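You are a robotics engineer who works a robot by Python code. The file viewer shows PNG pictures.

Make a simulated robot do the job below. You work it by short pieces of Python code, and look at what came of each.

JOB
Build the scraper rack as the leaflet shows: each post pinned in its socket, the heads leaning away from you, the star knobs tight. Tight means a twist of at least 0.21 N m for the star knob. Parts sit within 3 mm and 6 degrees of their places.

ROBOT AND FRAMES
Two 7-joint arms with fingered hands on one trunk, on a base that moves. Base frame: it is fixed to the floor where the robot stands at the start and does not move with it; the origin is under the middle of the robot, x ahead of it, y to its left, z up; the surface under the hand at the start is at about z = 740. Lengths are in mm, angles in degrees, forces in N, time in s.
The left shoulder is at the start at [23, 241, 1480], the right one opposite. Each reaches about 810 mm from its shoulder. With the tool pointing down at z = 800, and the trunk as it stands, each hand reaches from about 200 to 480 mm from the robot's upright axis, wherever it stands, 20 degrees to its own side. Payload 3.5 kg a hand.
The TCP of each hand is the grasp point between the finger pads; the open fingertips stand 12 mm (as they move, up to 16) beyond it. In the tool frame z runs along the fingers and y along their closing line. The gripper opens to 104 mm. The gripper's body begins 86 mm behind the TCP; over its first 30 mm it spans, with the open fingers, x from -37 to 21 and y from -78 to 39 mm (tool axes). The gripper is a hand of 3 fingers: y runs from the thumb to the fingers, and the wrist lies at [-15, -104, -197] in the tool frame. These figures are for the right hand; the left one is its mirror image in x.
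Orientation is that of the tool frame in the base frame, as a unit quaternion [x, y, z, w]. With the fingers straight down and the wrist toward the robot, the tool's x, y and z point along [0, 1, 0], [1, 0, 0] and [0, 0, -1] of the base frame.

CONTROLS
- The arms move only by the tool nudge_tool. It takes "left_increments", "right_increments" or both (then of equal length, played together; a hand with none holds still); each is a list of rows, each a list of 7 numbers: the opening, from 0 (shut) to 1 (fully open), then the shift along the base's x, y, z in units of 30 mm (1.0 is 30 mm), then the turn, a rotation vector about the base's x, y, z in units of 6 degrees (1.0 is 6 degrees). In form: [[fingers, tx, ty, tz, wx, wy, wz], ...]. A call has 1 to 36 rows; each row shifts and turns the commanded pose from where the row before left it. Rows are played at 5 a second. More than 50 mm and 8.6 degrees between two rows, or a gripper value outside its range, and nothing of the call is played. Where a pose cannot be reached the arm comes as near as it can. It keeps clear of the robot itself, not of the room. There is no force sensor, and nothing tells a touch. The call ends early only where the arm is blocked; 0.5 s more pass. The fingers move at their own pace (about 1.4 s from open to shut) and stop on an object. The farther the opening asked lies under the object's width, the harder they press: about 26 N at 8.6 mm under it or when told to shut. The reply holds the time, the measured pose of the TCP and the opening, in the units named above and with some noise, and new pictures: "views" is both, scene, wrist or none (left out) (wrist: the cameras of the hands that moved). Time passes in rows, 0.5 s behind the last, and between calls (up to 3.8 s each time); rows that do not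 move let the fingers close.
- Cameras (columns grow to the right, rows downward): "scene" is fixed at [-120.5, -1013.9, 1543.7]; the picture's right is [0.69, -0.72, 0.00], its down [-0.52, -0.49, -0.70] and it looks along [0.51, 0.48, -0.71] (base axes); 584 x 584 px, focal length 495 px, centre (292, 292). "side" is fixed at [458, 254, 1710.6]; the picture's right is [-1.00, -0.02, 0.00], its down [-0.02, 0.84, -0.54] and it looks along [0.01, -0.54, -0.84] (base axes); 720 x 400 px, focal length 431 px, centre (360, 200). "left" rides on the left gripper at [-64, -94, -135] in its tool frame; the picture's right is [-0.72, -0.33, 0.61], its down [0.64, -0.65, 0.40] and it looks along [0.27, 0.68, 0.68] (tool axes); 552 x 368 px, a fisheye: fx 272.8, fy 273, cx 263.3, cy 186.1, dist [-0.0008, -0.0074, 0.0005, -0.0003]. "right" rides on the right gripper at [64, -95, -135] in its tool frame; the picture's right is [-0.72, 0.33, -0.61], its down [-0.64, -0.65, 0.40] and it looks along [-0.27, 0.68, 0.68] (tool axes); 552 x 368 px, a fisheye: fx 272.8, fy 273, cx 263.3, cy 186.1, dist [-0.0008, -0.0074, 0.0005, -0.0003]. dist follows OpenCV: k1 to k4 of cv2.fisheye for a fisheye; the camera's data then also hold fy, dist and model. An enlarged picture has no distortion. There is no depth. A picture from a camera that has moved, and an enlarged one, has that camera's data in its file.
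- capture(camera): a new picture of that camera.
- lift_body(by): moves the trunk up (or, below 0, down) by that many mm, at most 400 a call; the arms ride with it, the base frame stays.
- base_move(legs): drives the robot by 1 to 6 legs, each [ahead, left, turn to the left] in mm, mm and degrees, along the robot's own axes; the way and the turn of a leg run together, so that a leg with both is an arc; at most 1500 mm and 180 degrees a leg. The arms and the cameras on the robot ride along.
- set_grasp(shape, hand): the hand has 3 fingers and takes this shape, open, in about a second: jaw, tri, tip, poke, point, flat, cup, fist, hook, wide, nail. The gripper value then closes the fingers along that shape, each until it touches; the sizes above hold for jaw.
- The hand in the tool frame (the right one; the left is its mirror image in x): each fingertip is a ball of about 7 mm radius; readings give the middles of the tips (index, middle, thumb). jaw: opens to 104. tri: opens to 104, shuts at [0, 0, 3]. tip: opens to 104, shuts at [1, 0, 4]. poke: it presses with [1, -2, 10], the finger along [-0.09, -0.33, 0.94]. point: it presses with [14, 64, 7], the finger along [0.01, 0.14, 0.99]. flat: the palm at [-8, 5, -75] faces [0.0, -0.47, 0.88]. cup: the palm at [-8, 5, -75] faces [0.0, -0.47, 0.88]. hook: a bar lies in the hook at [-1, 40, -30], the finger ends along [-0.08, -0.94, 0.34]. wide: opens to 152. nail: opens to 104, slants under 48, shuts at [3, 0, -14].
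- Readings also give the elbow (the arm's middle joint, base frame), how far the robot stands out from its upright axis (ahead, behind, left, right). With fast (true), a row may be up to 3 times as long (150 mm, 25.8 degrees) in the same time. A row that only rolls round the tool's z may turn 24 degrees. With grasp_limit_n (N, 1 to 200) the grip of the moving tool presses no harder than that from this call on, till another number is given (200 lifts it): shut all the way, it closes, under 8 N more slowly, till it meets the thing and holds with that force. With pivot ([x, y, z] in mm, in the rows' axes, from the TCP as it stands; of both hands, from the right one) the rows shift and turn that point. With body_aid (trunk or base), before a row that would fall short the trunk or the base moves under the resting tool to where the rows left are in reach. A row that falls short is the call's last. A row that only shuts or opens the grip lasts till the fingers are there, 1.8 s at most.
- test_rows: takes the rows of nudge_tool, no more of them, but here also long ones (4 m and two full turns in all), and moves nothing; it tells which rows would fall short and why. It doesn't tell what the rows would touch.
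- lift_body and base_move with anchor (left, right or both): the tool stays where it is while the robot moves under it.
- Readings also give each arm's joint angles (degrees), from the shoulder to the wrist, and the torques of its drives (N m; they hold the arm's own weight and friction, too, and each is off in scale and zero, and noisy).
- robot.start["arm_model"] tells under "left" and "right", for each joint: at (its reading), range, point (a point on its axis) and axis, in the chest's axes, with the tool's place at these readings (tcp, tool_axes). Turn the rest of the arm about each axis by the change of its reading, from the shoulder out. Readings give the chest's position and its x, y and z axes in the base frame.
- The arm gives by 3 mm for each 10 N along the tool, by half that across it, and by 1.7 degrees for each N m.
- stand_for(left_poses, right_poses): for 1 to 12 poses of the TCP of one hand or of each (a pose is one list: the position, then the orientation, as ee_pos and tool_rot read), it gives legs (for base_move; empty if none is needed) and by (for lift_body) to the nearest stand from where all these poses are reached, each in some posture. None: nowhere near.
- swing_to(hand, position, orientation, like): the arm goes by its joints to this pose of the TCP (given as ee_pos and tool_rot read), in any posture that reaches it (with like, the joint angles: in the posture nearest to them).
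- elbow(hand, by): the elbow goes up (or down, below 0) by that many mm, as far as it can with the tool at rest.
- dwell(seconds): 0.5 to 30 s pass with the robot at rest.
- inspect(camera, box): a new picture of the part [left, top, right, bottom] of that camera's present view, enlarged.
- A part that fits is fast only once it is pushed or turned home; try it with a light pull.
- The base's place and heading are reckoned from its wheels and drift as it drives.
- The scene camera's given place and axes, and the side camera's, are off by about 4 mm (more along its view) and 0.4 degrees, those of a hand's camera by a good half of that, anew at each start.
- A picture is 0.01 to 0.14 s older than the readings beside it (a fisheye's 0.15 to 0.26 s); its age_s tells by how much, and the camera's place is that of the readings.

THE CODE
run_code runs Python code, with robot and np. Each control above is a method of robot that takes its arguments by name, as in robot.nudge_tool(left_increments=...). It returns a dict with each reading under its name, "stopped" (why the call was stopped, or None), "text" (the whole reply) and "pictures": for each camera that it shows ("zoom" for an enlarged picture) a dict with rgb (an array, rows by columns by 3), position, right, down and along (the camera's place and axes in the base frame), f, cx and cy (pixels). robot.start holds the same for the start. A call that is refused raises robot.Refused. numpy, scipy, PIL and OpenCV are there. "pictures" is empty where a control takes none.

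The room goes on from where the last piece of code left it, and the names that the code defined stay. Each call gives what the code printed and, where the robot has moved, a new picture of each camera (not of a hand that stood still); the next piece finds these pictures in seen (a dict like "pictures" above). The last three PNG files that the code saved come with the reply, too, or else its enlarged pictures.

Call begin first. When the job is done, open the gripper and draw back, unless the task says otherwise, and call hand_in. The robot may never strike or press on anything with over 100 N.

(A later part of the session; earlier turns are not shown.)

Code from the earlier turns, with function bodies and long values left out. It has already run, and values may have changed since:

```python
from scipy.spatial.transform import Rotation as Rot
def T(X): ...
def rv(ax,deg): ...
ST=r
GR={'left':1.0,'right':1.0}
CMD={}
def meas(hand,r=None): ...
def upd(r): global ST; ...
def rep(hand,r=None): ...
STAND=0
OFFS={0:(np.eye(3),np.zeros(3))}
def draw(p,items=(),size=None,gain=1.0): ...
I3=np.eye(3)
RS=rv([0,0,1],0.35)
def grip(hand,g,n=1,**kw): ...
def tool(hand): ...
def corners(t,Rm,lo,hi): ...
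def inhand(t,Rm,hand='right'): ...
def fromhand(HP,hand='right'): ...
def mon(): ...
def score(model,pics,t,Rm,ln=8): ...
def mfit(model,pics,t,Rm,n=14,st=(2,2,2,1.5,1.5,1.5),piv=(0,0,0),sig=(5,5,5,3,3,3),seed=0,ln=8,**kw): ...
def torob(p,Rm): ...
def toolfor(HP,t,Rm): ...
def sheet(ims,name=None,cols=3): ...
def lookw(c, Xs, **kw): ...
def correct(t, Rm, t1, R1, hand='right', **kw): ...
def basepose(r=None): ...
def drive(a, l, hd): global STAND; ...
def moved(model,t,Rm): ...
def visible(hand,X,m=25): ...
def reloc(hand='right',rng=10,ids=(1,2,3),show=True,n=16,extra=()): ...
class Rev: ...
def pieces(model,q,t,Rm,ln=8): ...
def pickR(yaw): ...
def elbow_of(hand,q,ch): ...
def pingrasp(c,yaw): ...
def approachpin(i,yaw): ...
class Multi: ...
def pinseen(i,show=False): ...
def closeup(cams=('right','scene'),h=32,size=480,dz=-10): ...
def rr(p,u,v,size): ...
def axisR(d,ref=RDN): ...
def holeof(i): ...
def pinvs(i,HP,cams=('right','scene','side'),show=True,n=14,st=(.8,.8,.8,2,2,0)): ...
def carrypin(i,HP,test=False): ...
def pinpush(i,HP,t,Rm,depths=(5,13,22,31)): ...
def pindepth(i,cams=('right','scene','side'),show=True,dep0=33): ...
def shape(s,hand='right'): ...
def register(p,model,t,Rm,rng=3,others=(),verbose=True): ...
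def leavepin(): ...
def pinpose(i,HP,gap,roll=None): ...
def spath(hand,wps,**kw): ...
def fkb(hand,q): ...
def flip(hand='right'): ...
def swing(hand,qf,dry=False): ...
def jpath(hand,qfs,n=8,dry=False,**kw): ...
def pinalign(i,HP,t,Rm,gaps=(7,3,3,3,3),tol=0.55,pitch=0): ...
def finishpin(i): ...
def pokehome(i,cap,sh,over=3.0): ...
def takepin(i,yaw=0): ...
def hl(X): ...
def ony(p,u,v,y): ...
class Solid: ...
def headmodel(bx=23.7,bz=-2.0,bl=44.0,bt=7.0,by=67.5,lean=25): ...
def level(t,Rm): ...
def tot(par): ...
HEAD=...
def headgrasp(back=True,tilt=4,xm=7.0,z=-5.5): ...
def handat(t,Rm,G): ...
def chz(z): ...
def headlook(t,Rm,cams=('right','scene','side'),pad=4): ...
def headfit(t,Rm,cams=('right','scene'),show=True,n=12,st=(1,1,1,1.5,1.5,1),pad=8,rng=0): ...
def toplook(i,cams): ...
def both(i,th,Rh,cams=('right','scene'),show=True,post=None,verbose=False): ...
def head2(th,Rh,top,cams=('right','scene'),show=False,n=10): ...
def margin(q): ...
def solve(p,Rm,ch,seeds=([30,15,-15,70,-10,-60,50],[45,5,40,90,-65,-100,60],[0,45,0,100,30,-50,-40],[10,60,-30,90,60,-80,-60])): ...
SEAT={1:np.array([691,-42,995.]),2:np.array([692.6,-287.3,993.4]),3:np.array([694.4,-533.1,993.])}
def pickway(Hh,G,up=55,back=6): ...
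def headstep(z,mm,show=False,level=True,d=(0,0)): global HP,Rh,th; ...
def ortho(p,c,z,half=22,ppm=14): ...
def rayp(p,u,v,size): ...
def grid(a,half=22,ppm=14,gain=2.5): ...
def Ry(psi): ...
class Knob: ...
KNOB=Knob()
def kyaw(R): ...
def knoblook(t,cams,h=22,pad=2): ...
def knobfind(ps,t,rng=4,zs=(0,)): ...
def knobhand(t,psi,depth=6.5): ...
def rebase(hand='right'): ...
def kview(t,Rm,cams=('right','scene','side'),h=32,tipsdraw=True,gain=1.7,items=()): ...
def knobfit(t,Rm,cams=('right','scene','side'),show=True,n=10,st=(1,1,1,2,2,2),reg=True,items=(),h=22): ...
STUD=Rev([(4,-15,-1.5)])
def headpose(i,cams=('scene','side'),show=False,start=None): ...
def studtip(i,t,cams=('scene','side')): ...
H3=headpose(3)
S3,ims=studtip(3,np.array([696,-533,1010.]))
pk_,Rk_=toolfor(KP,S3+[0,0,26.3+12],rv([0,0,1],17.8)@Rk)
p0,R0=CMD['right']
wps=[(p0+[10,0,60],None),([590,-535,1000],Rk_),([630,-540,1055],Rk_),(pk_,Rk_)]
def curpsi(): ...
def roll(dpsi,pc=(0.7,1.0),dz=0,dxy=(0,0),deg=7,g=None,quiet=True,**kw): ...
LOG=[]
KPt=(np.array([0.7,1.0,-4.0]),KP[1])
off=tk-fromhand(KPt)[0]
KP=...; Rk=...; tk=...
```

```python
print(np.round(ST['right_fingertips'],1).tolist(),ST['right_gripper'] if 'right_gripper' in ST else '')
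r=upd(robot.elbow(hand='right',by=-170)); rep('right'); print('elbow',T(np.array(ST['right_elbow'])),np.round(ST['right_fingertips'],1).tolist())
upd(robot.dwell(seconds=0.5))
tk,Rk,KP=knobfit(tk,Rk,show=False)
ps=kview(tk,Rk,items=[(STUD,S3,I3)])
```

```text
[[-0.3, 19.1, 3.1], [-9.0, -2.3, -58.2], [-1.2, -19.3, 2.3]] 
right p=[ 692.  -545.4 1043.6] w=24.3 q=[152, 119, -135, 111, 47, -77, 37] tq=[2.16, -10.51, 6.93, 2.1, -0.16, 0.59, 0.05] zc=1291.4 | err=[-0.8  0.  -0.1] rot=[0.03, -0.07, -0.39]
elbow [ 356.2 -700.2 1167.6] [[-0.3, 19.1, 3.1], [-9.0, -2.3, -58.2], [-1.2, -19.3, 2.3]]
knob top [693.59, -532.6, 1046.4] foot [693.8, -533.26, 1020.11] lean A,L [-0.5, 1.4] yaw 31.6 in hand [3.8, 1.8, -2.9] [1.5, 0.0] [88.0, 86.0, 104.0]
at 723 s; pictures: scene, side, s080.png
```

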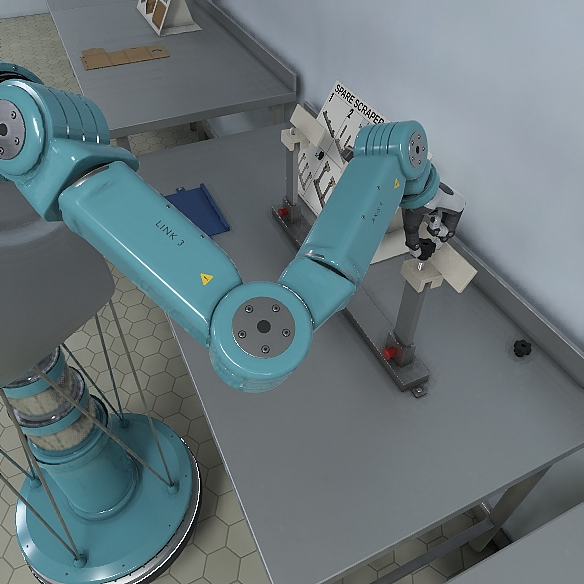

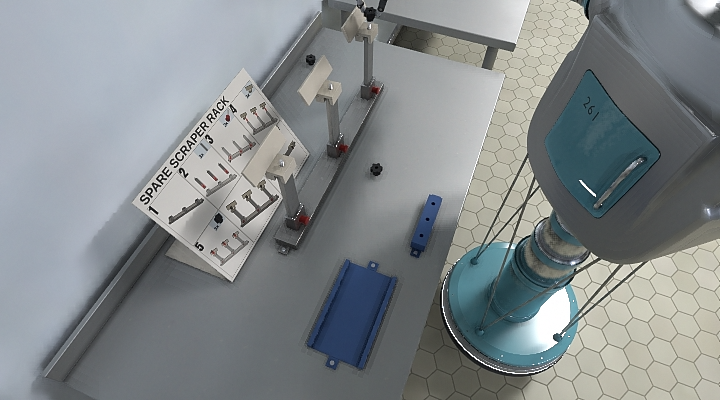

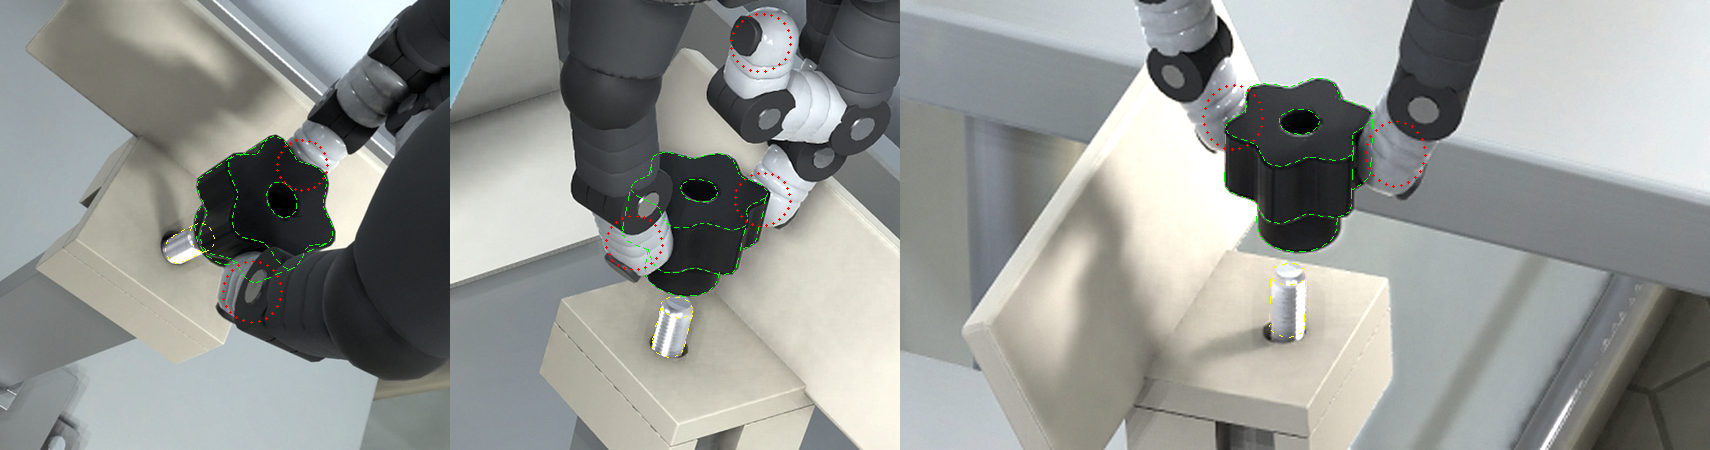

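```python
def armq(): print('psi',round(curpsi()),'q',np.round(ST['right_joint angles']).tolist(),'elbow',T(np.array(ST['right_elbow'])),'tcp',meas('right')[0])
spath('right',[(CMD['right'][0]+[0,0,15],None)],mm=6,quiet=True)
upd(robot.elbow(hand='right',by=175)); armq()
roll(70,pc=(4,1.6)); armq()
```

```text
psi 0 q [38.0, 112.0, -58.0, 112.0, 62.0, -41.0, 66.0] elbow [ 377.2 -706.6 1373.5] tcp [ 691.9 -545.1 1059.1]
psi 70 q [60.0, 99.0, -70.0, 78.0, 133.0, -58.0, -67.0] elbow [ 403.4 -702.9 1308.2] tcp [ 694.9 -545.1 1058.7]
at 730 s; pictures: scene, right, side
```

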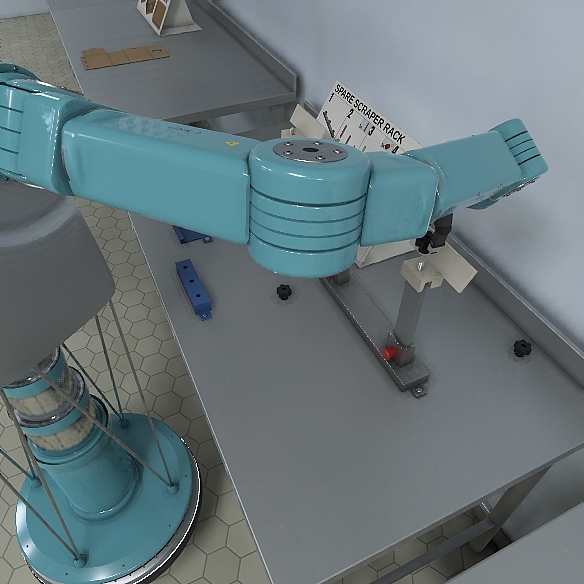

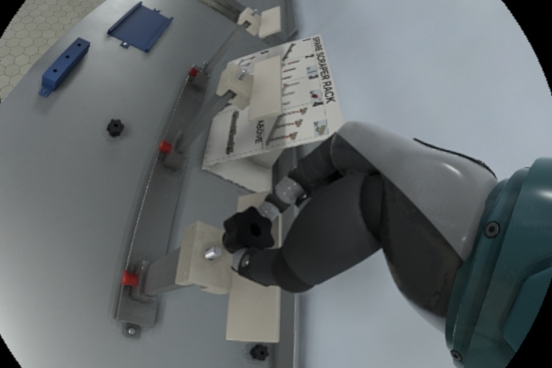

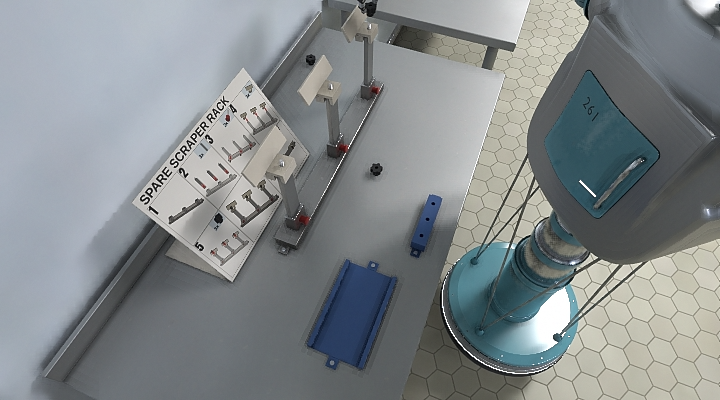

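```python
roll(40,pc=(4,1.6)); armq()
upd(robot.elbow(hand='right',by=-70)); armq()
upd(robot.elbow(hand='right',by=-60)); armq()
if ST['right_joint angles'][0]<60:
    roll(-110,pc=(4,1.6)); armq()
```

```text
psi 110 q [68.0, 80.0, -62.0, 49.0, 122.0, -97.0, -102.0] elbow [ 468.4 -639.7 1266.2] tcp [ 697.7 -541.  1058.8]
psi 110 q [40.0, 67.0, -2.0, 49.0, 90.0, -112.0, -97.0] elbow [ 472.2 -616.3 1213.4] tcp [ 697.6 -541.  1058.4]
psi 110 q [41.0, 64.0, 4.0, 49.0, 84.0, -115.0, -98.0] elbow [ 475.1 -610.2 1202.9] tcp [ 697.9 -540.9 1058.7]
psi 0 q [-9.0, 51.0, 43.0, 111.0, 40.0, -90.0, 26.0] elbow [ 364.7 -665.8 1119.4] tcp [ 692.8 -544.1 1059.2]
at 739 s; pictures: scene, right, side
```

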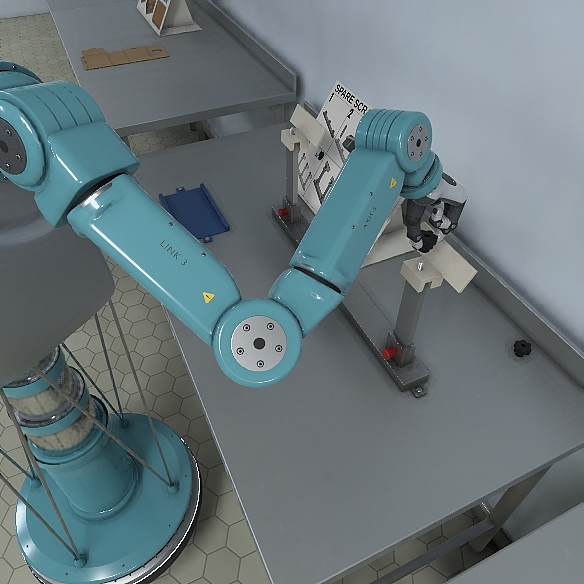

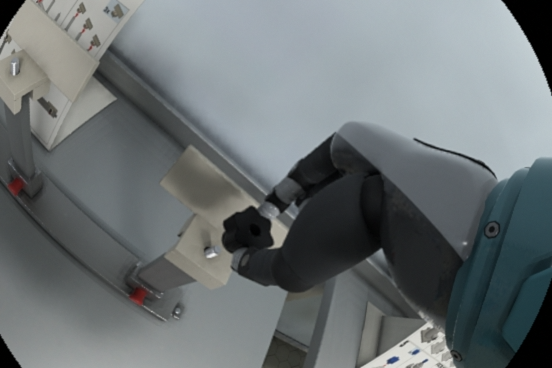

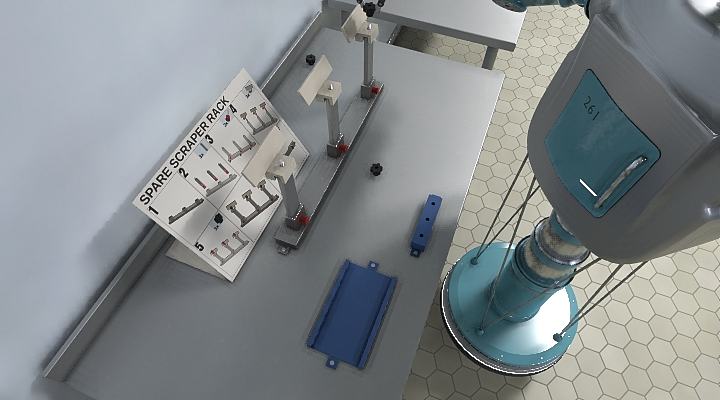

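```python
upd(robot.elbow(hand='right',by=35))
tk,Rk,KP=knobfit(*fromhand(KP),show=False)
def upright(Rm):
    a=Rm[:,2]; v=np.cross(a,[0,0,1]); s=np.linalg.norm(v)
    return (Rot.from_rotvec(v/s*np.arcsin(s)).as_matrix() if s>1e-6 else I3)@Rm
def knobto(S,gap,mm=4,level=False,show=False,cams=('right','scene','side')):
    global tk,Rk,KP
    R1=upright(Rk) if level else Rk
    correct(tk,Rk,S+[0,0,gap]+26.3*R1[:,2],R1,mm=mm,deg=1.5); upd(robot.dwell(seconds=0.5))
    tk,Rk,KP=knobfit(*fromhand(KP),show=show,items=[(STUD,S,I3)],h=24,cams=cams,st=(1,1,1,1.5,1.5,1.5))
    e=tk-26.3*Rk[:,2]-S; print('  foot - tip',np.round(e,2).tolist()); return e
e=knobto(S3,4,show=True)
```

```text
knob top [693.89, -531.57, 1060.62] foot [693.49, -532.0, 1034.33] lean A,L [0.9, 0.9] yaw 30.9 in hand [4.7, 3.1, -2.7] [1.0, 1.2] [83.0, 86.0, 104.0]
right p=[ 693.7 -545.7 1037.2] w=24.5 q=[-20, 56, 42, 110, 44, -80, 32] tq=[2.59, 11.13, 6.39, 2.38, -0.21, 0.57, 0.02] zc=1292.7 | err=[-1.1  0.8 -0.3] rot=[0.1, 0.03, -0.07]
knob top [695.94, -531.8, 1039.02] foot [695.52, -532.12, 1012.73] lean A,L [0.9, 0.7] yaw 30.8 in hand [4.9, 2.7, -2.0] [0.9, 1.3] [83.0, 86.0, 104.0]
  foot - tip [0.01, 0.98, 3.61]
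at 742 s; pictures: scene, right, side, s081.png
```

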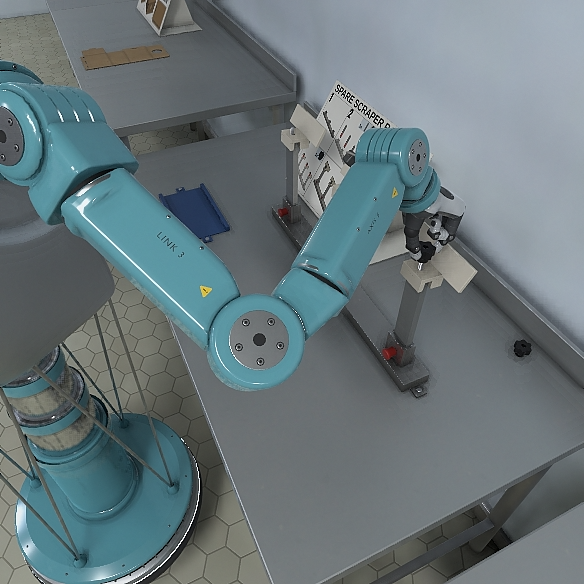

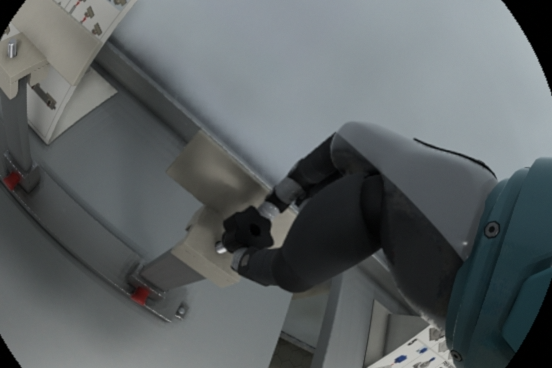

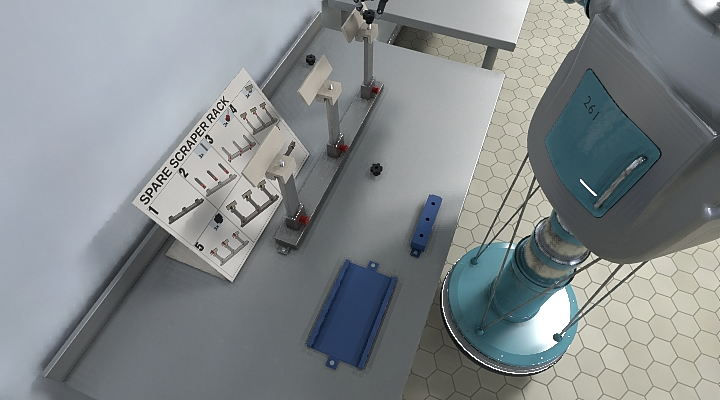

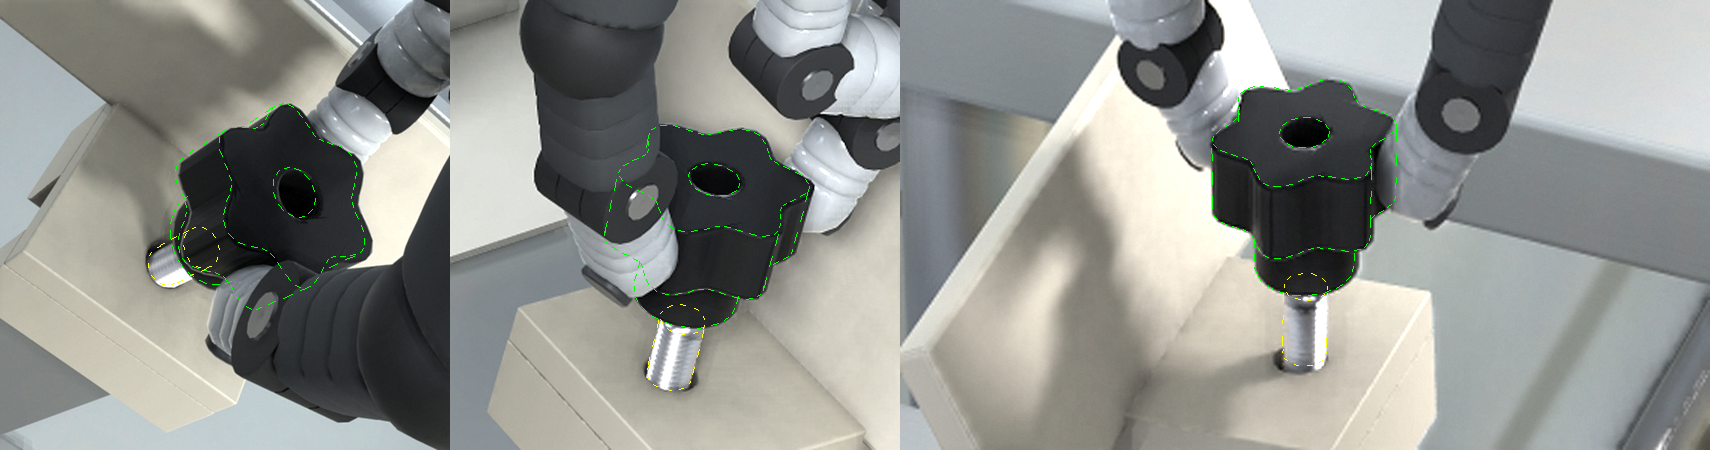

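```python
e=knobto(S3,1.5,mm=2)
if np.linalg.norm(e[:2])>0.8: e=knobto(S3,1.5,mm=2)
for g_ in (-1,-3):
    if np.linalg.norm(e[:2])<1.2:
        e=knobto(S3,g_,mm=1.5,show=g_==-3)
        if e[2]>g_+1.5: break
```

```text
right p=[ 693.2 -548.3 1034.7] w=24.5 q=[-20, 55, 42, 110, 44, -80, 31] tq=[3.23, 12.11, 6.14, 2.72, -0.23, 0.44, 0.06] zc=1292.7 | err=[-1.6 -0.8 -0.7] rot=[0.1, 0.03, -0.23]
knob top [695.64, -533.43, 1037.21] foot [695.13, -533.68, 1010.91] lean A,L [1.1, 0.5] yaw 30.8 in hand [5.6, 2.6, -2.5] [0.8, 1.6] [88.0, 84.0, 103.0]
  foot - tip [-0.38, -0.58, 1.8]
right p=[ 694.5 -546.5 1032.5] w=24.5 q=[-20, 55, 42, 110, 43, -79, 32] tq=[2.38, 11.13, 6.57, 2.63, -0.2, 0.6, -0.01] zc=1292.7 | err=[-0.7  0.4 -0.1] rot=[0.19, -0.04, -0.17]
knob top [695.93, -533.02, 1034.09] foot [695.38, -533.13, 1007.8] lean A,L [1.2, 0.2] yaw 30.4 in hand [4.5, 1.9, -1.9] [0.5, 1.6] [80.0, 87.0, 104.0]
  foot - tip [-0.13, -0.03, -1.32]
right p=[ 694.6 -546.3 1031.5] w=24.5 q=[-20, 55, 42, 110, 43, -79, 32] tq=[2.53, 11.2, 6.37, 2.41, -0.17, 0.53, 0.02] zc=1292.7 | err=[-0.7  0.6  0.6] rot=[0.13, -0.13, -0.17]
knob top [695.84, -532.98, 1032.96] foot [695.32, -533.17, 1006.67] lean A,L [1.1, 0.4] yaw 30.8 in hand [4.4, 1.7, -1.8] [0.7, 1.6] [78.0, 85.0, 104.0]
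  foot - tip [-0.19, -0.07, -2.45]
at 746 s; pictures: scene, right, side, s082.png
```

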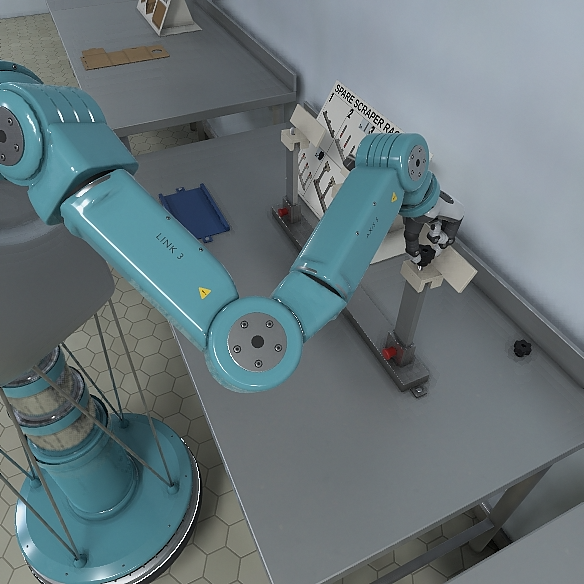

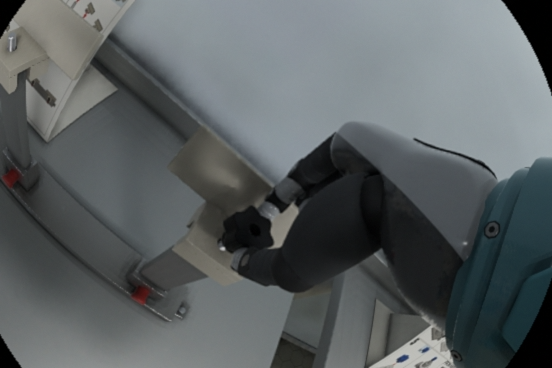

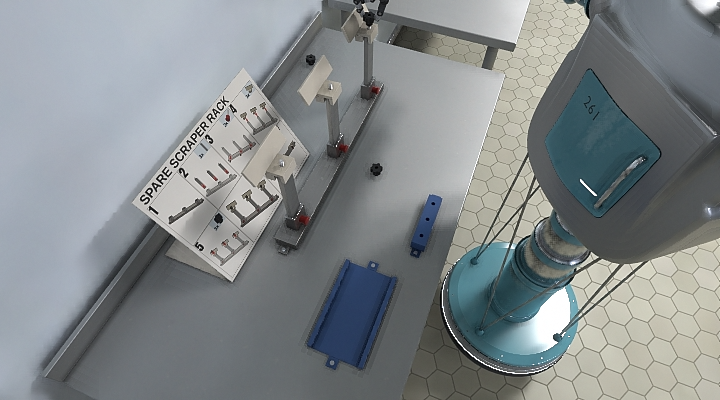

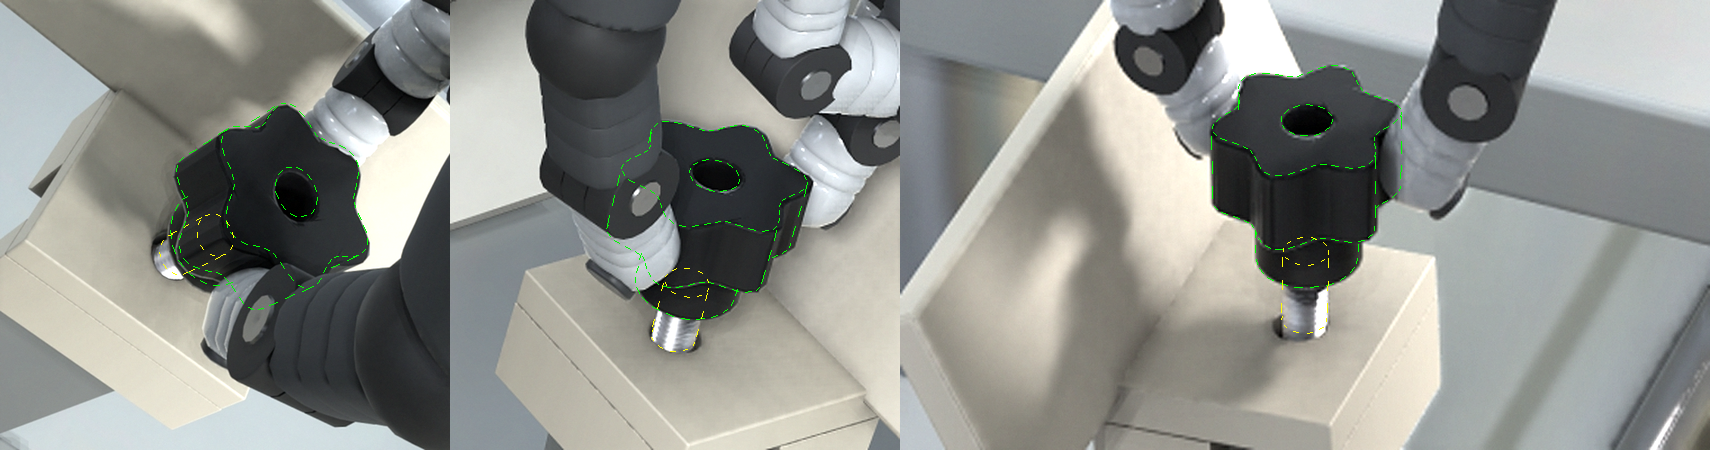

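```python
for k in range(7):
    g_=e[2]-2.0; z0=e[2]
    e=knobto(S3,g_,mm=1.5,show=False)
    if e[2]>z0-0.6 or e[2]<-15: break
ps=kview(tk,Rk,tipsdraw=False)
```

```text
right p=[ 695.3 -546.7 1028.7] w=24.5 q=[-20, 55, 41, 110, 43, -79, 32] tq=[2.6, 11.1, 6.31, 2.38, -0.2, 0.58, 0.02] zc=1292.7 | err=[-0.2  0.1 -0.2] rot=[0.13, -0.13, -0.17]
knob top [695.89, -532.89, 1030.96] foot [695.3, -533.21, 1004.67] lean A,L [1.3, 0.7] yaw 30.6 in hand [4.8, 0.9, -2.6] [0.9, 1.7] [69.0, 85.0, 105.0]
  foot - tip [-0.21, -0.11, -4.45]
right p=[ 694.  -547.  1028.2] w=24.6 q=[-20, 55, 41, 109, 43, -79, 31] tq=[2.43, 11.07, 6.38, 2.56, -0.17, 0.53, 0.02] zc=1292.7 | err=[-1.7 -0.3  1.3] rot=[0.13, -0.13, -0.17]
knob top [696.36, -533.12, 1029.22] foot [695.93, -533.27, 1002.92] lean A,L [0.9, 0.3] yaw 30.6 in hand [5.0, 2.7, -1.4] [0.6, 1.4] [77.0, 86.0, 105.0]
  foot - tip [0.42, -0.18, -6.19]
right p=[ 693.9 -546.6 1025.3] w=24.6 q=[-20, 55, 41, 110, 42, -78, 32] tq=[2.5, 11.21, 6.35, 2.53, -0.16, 0.53, 0.02] zc=1292.7 | err=[-1.4 -0.1  0.4] rot=[0.19, -0.04, -0.17]
knob top [695.45, -532.63, 1027.06] foot [694.93, -532.93, 1000.77] lean A,L [1.1, 0.7] yaw 30.8 in hand [5.0, 1.9, -2.0] [0.9, 1.6] [84.0, 86.0, 105.0]
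  foot - tip [-0.58, 0.17, -8.35]
right p=[ 693.8 -547.6 1022.5] w=23.3 q=[-20, 54, 41, 109, 42, -78, 31] tq=[3.27, 12.75, 7.22, 2.59, -0.22, 0.71, 0.03] zc=1292.7 | err=[-2.1 -0.9 -0.4] rot=[0.19, -0.04, -0.17]
knob top [695.58, -533.35, 1024.15] foot [695.54, -533.06, 997.85] lean A,L [0.1, -0.6] yaw 29.4 in hand [5.4, 2.0, -1.9] [-0.4, 0.5] [80.0, 85.0, 104.0]
  foot - tip [0.03, 0.03, -11.26]
right p=[ 694.  -547.5 1022. ] w=24.4 q=[-20, 54, 40, 109, 42, -78, 31] tq=[2.57, 10.94, 6.32, 2.57, -0.17, 0.51, 0.0] zc=1292.7 | err=[-1.9 -0.8  1.1] rot=[0.13, -0.13, -0.17]
knob top [695.66, -533.0, 1024.04] foot [695.76, -532.89, 997.75] lean A,L [-0.2, -0.3] yaw 29.3 in hand [5.5, 2.1, -2.2] [-0.0, 0.2] [79.0, 85.0, 104.0]
  foot - tip [0.25, 0.21, -11.37]
at 755 s; pictures: scene, right, side, s083.png
```

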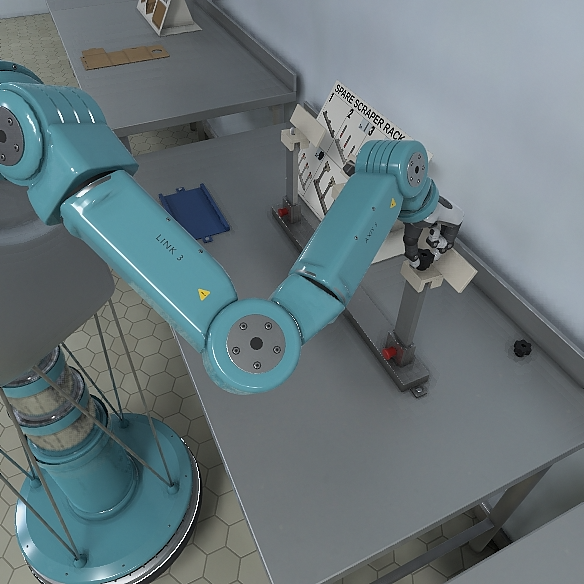

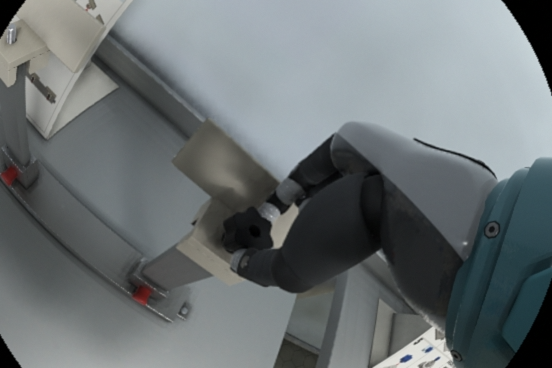

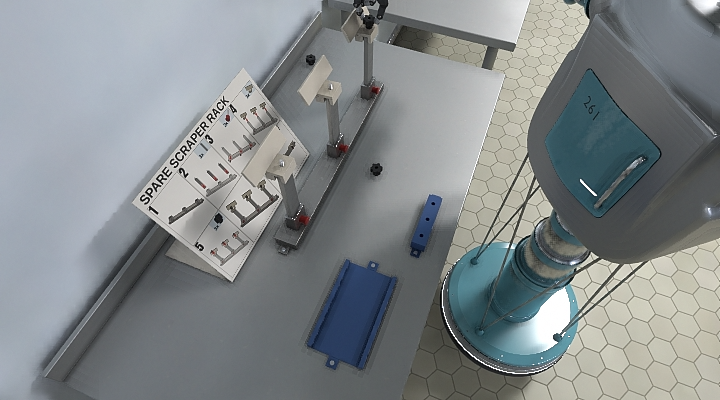

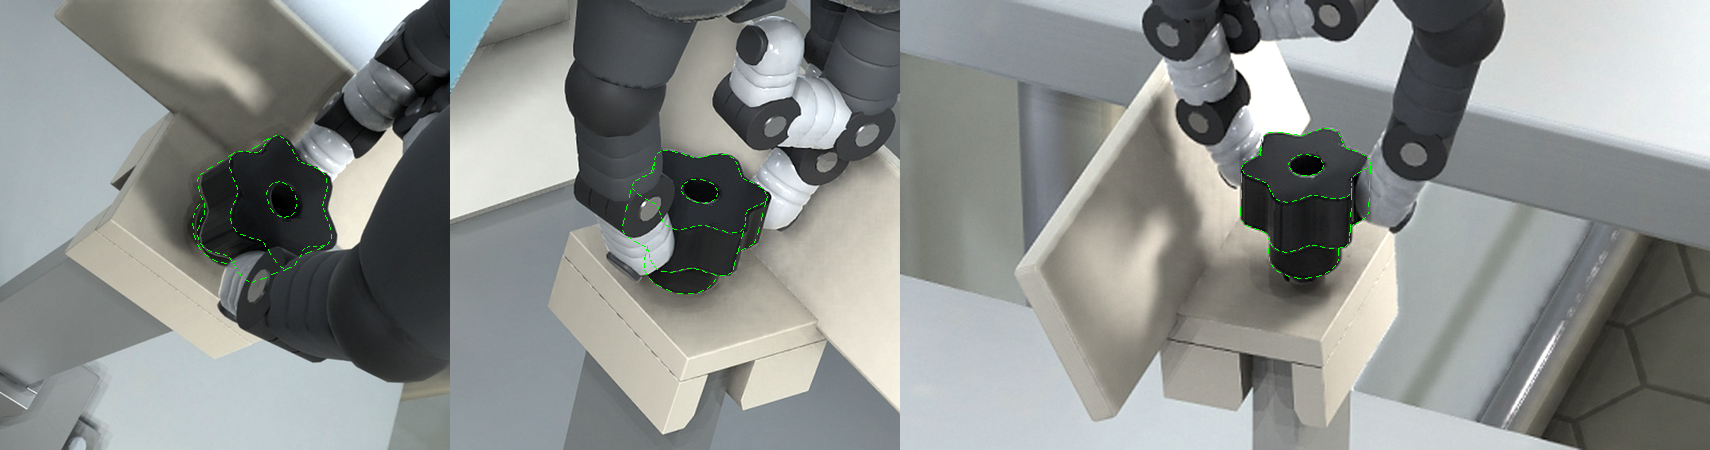

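```python
spath('right',[(CMD['right'][0]+[0,0,-1.5],None)],mm=1.5); upd(robot.dwell(seconds=0.5)); rep('right')
tk,Rk,KP=knobfit(tk,Rk,show=False)
print(np.round(ST['right_fingertips'],1).tolist())
H3=headpose(3,start=H3)
```

```text
right p=[ 694.2 -546.6 1023. ] w=24.5 q=[-20, 54, 40, 109, 42, -78, 31] tq=[2.37, 10.58, 5.45, 2.23, -0.12, 0.37, 0.04] zc=1292.8 | err=[-1.7  0.1  3.6] rot=[0.13, -0.13, -0.17]
right p=[ 694.1 -546.5 1023. ] w=24.5 q=[-20, 54, 40, 109, 42, -78, 31] tq=[2.01, 10.6, 5.6, 2.22, -0.04, 0.34, 0.01] zc=1292.7 | err=[-1.8  0.2  3.6] rot=[0.13, -0.13, -0.17]
knob top [695.45, -532.95, 1024.06] foot [695.56, -532.86, 997.76] lean A,L [-0.3, -0.2] yaw 29.5 in hand [4.6, 1.7, -1.3] [-0.0, 0.3] [72.0, 84.0, 105.0]
[[1.0, 18.4, 3.1], [-9.0, -2.3, -58.2], [0.2, -19.1, 2.7]]
head 3 [696.47, -532.17, 994.03] rot [-0.55, 4.82, -0.31] [84.0, 90.0]
at 756 s; pictures: scene, side, 1881_zoom.png, 1882_zoom.png, 1883_zoom.png
```

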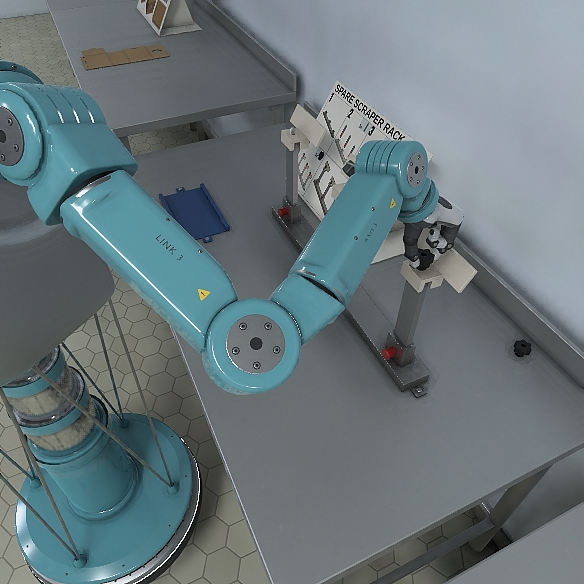

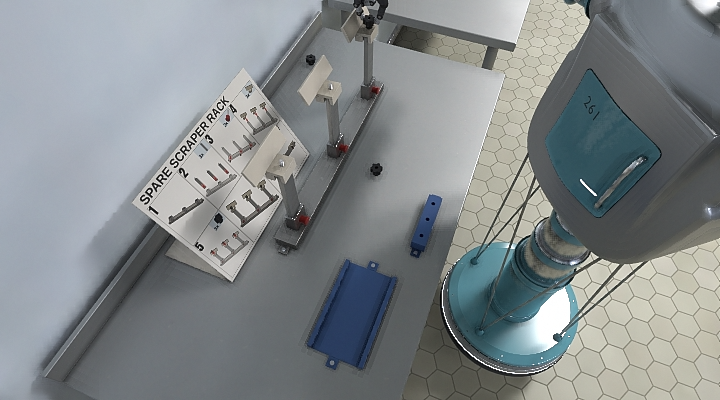

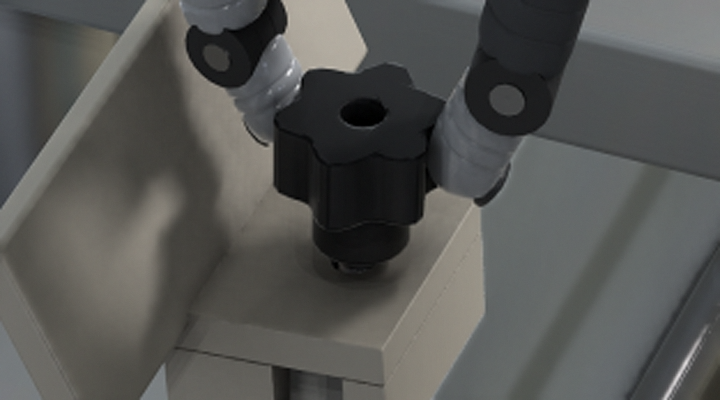

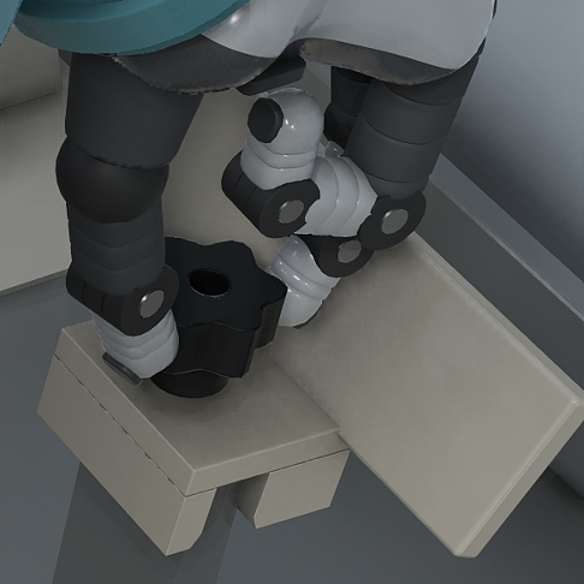

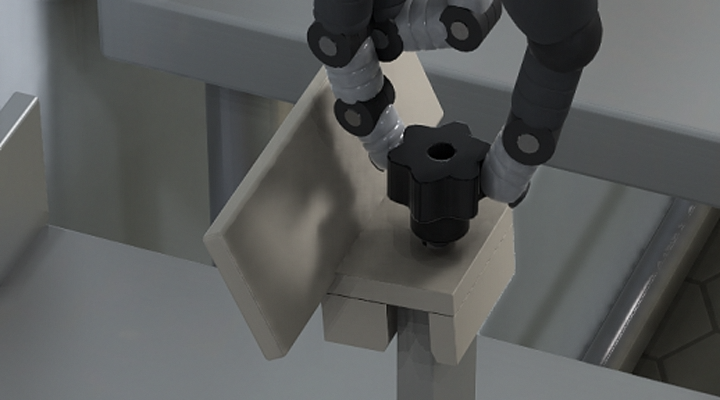

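```python
spath('right',[(CMD['right'][0]+[0,0,1.0],None)],mm=1.5,quiet=True)
roll(-40,pc=(4.7,1.8),dz=-0.15,deg=5,quiet=False); upd(robot.dwell(seconds=0.5)); armq()
tk,Rk,KP=knobfit(tk,rv([0,0,1],-40)@Rk,show=False,st=(.5,.5,.5,1,1,3))
grip('right',26/104,n=2); grip('right',38/104,n=2)
spath('right',[(CMD['right'][0]+[0,0,4],None)],mm=2)
tk,Rk,KP=knobfit(tk,Rk,show=True,st=(.5,.5,.5,1,1,3))
```

```text
right p=[ 691.3 -546.1 1021.3] w=24.7 q=[-4, 57, 21, 110, 23, -102, 73] tq=[4.15, 10.89, 5.58, 1.92, -0.44, 0.14, 0.06] zc=1291.0 | err=[-2.  -1.6  1.1] rot=[-0.14, -0.33, -0.34]
psi -40 q [-4.0, 57.0, 21.0, 110.0, 23.0, -102.0, 73.0] elbow [ 392.9 -655.9 1132.5] tcp [ 691.3 -546.  1021.2]
knob top [695.63, -532.57, 1023.84] foot [696.03, -532.41, 997.54] lean A,L [-0.9, -0.3] yaw -6.7 in hand [6.4, 0.8, -2.8] [-0.7, 0.3] [71.0, 99.0, 93.0]
right p=[ 690.7 -544.7 1021.2] w=27.7 q=[-4, 57, 21, 110, 23, -102, 73] tq=[3.7, 11.03, 5.76, 2.54, -0.2, 0.26, 0.01] zc=1291.0 | err=[-2.6 -0.3  1. ] rot=[-0.14, -0.33, -0.34]
right p=[ 691.3 -544.5 1020.1] w=39.0 q=[-4, 57, 21, 110, 23, -102, 73] tq=[4.41, 11.82, 6.02, 2.57, -0.44, 0.22, 0.01] zc=1291.0 | err=[-1.9 -0.  -0.1] rot=[-0.14, -0.33, -0.23]
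right p=[ 692.9 -544.4 1024.8] w=39.0 q=[-3, 58, 21, 110, 24, -103, 73] tq=[3.94, 11.34, 6.32, 2.45, -0.44, 0.29, 0.0] zc=1291.0 | err=[-0.4  0.1  0.6] rot=[-0.14, -0.33, -0.34]
knob top [695.69, -532.55, 1023.94] foot [695.78, -532.6, 997.64] lean A,L [-0.2, 0.1] yaw -6.8 in hand [4.2, 0.6, 0.6] [0.1, 0.5] [66.0, 95.0, 96.0]
at 764 s; pictures: scene, right, side, s084.png
```

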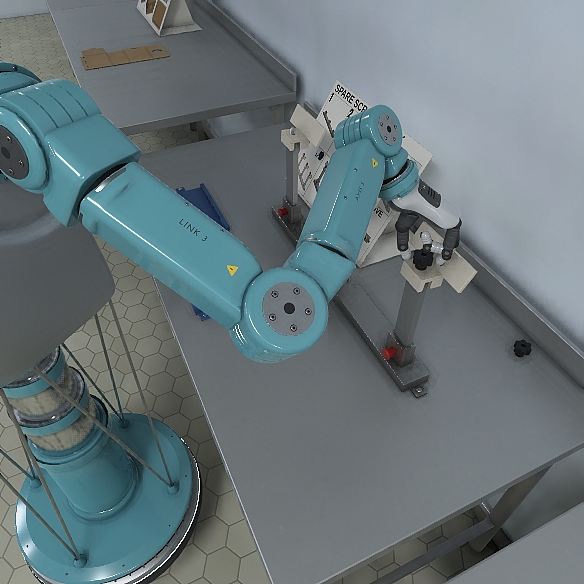

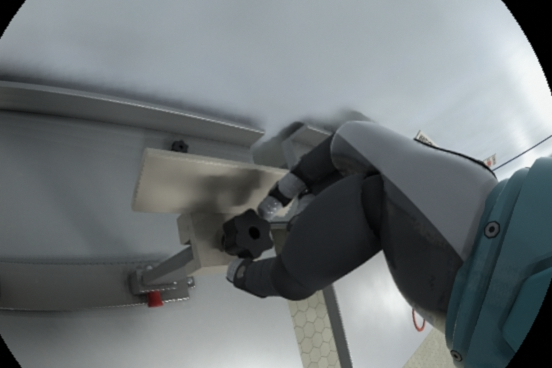

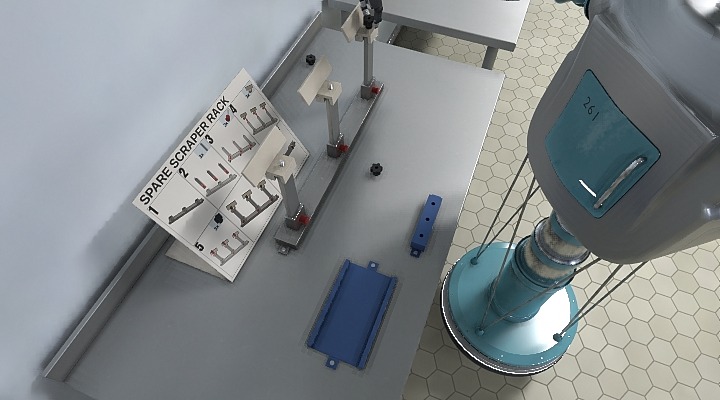

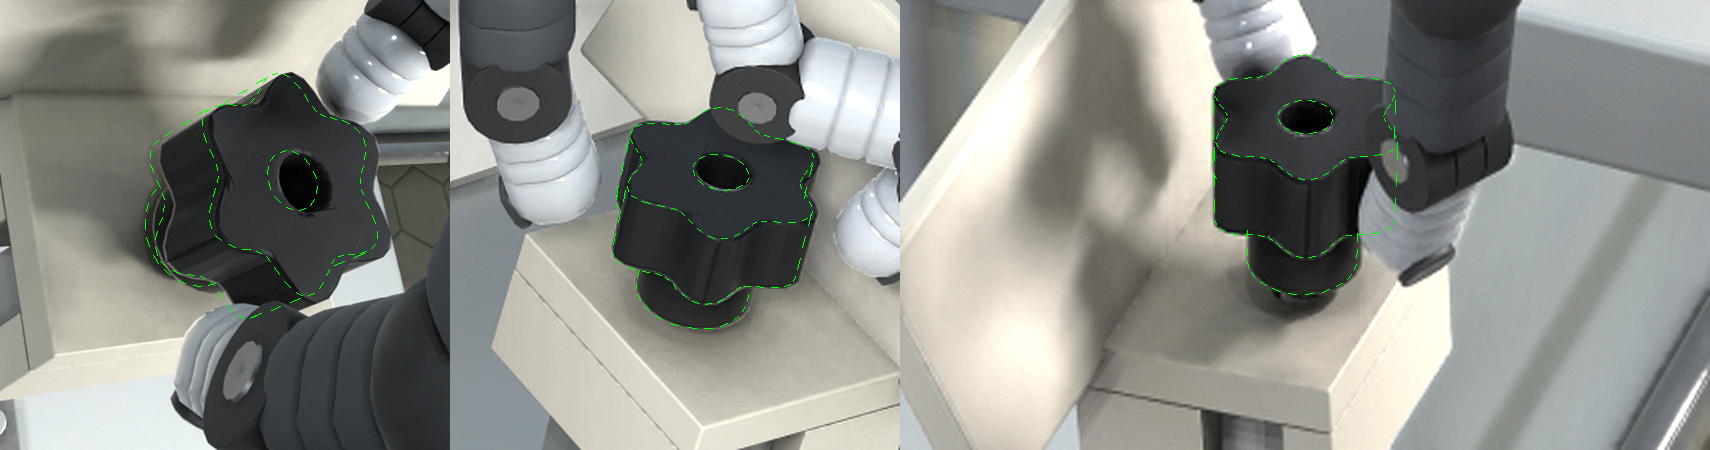

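```python
AX=dict(c=np.array([695.6,-532.7]),ztop=1023.9,corr=np.array([1.3,0.2,-0.2]),pc=np.array([0.8,0.0,0]),depth=6.5,turned=36.)
def kpose(psi,dz=0):
    R_=Ry(psi); p_,Rr=torob(np.array([*AX['c'],AX['ztop']-AX['depth']+3.7+dz])-R_@AX['pc'],R_); return p_+AX['corr'],Rr
def mappsi(): 
    R_=OFFS[STAND][0]@CMD['right'][1]; return float(np.degrees(np.arctan2(R_[1,1],R_[0,1])))
def arc(p1,dz0,dz1,deg=7,mm=6,pre=(),post=(),**kw):
    p0=mappsi(); n=max(1,int(np.ceil(abs(p1-p0)/15)))
    return spath('right',list(pre)+[kpose(p0+(p1-p0)*u,dz0+(dz1-dz0)*u) for u in np.linspace(0,1,n+1)[1:]]+list(post),deg=deg,mm=mm,quiet=True,**kw)
def gq(w,n=2): 
    GR['right']=w/104; return upd(robot.nudge_tool(right_increments=[[w/104,0,0,0,0,0,0]]*n))
def width(): return ST['right_opening'] if 'right_opening' in ST else None
print([k for k in ST])
def state(tag=''):
    tp,tR=tool('right'); c=tR.T@(np.array([*AX['c'],AX['ztop']])-tp); ft=np.array(ST['right_fingertips'])
    print(tag,'psi %.1f'%np.degrees(np.arctan2(tR[1,1],tR[0,1])),'axis in hand',np.round(c,1).tolist(),'tips',np.round(ft[[0,2]],1).tolist(),'tq',np.round(ST[TQ],2).tolist(),'q',np.round(ST['right_joint angles']).astype(int).tolist())
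TQ=[k for k in ST if k.startswith('right') and 'torq' in k][0]
arc(83.2,14,14,pre=[kpose(mappsi(),14)],post=[kpose(83.2,0)]); state('open')
gq(28); gq(19); state('closed')
arc(-36.8,0,-0.4,deg=6); state('turned')
gq(26); gq(38)
tk,Rk,KP=knobfit(tk,Rk,show=True,st=(.5,.5,.5,1,1,6))
```

```text
['stopped', 'text', 'time_s', 'left_ee_pos', 'left_tool_rot', 'left_gripper_width', 'left_shape', 'left_fingertips', 'left_joint angles', 'left_joint torques', 'left_elbow', 'right_ee_pos', 'right_tool_rot', 'right_gripper_width', 'right_shape', 'right_fingertips', 'right_joint angles', 'right_joint torques', 'right_elbow', "right joints allow a turn about the tool's z of", 'trunk travel left (down, up)', 'robot x, y, heading', 'stands out', 'chest position', 'chest axes', 'pictures']
open psi 83.2 axis in hand [-0.2, -0.9, -1.7] tips [[-0.4, 26.9, 3.9], [0.1, -26.2, 2.9]] tq [4.56, 14.44, 6.31, 1.94, 0.57, 0.18, 0.04] q [0, 70, 20, 67, 101, -85, -73]
closed psi 83.1 axis in hand [0.0, -1.2, -1.5] tips [[9.5, 17.5, 4.4], [-1.8, -18.5, 1.4]] tq [4.2, 14.58, 6.12, 2.04, 0.54, -0.09, 0.04] q [0, 70, 20, 67, 101, -85, -72]
turned psi -36.5 axis in hand [1.3, 0.0, -4.1] tips [[2.1, 16.6, 3.2], [-15.5, -18.9, 1.4]] tq [5.22, 13.38, 7.83, 3.15, -0.7, 0.16, -0.02] q [-6, 60, 21, 109, 27, -99, 73]
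knob top [695.28, -532.43, 1023.66] foot [695.33, -532.39, 997.36] lean A,L [-0.1, -0.1] yaw 23.0 in hand [1.1, 0.3, -3.6] [0.1, 0.1] [72.0, 101.0, 88.0]
at 779 s; pictures: scene, right, side, s085.png
```

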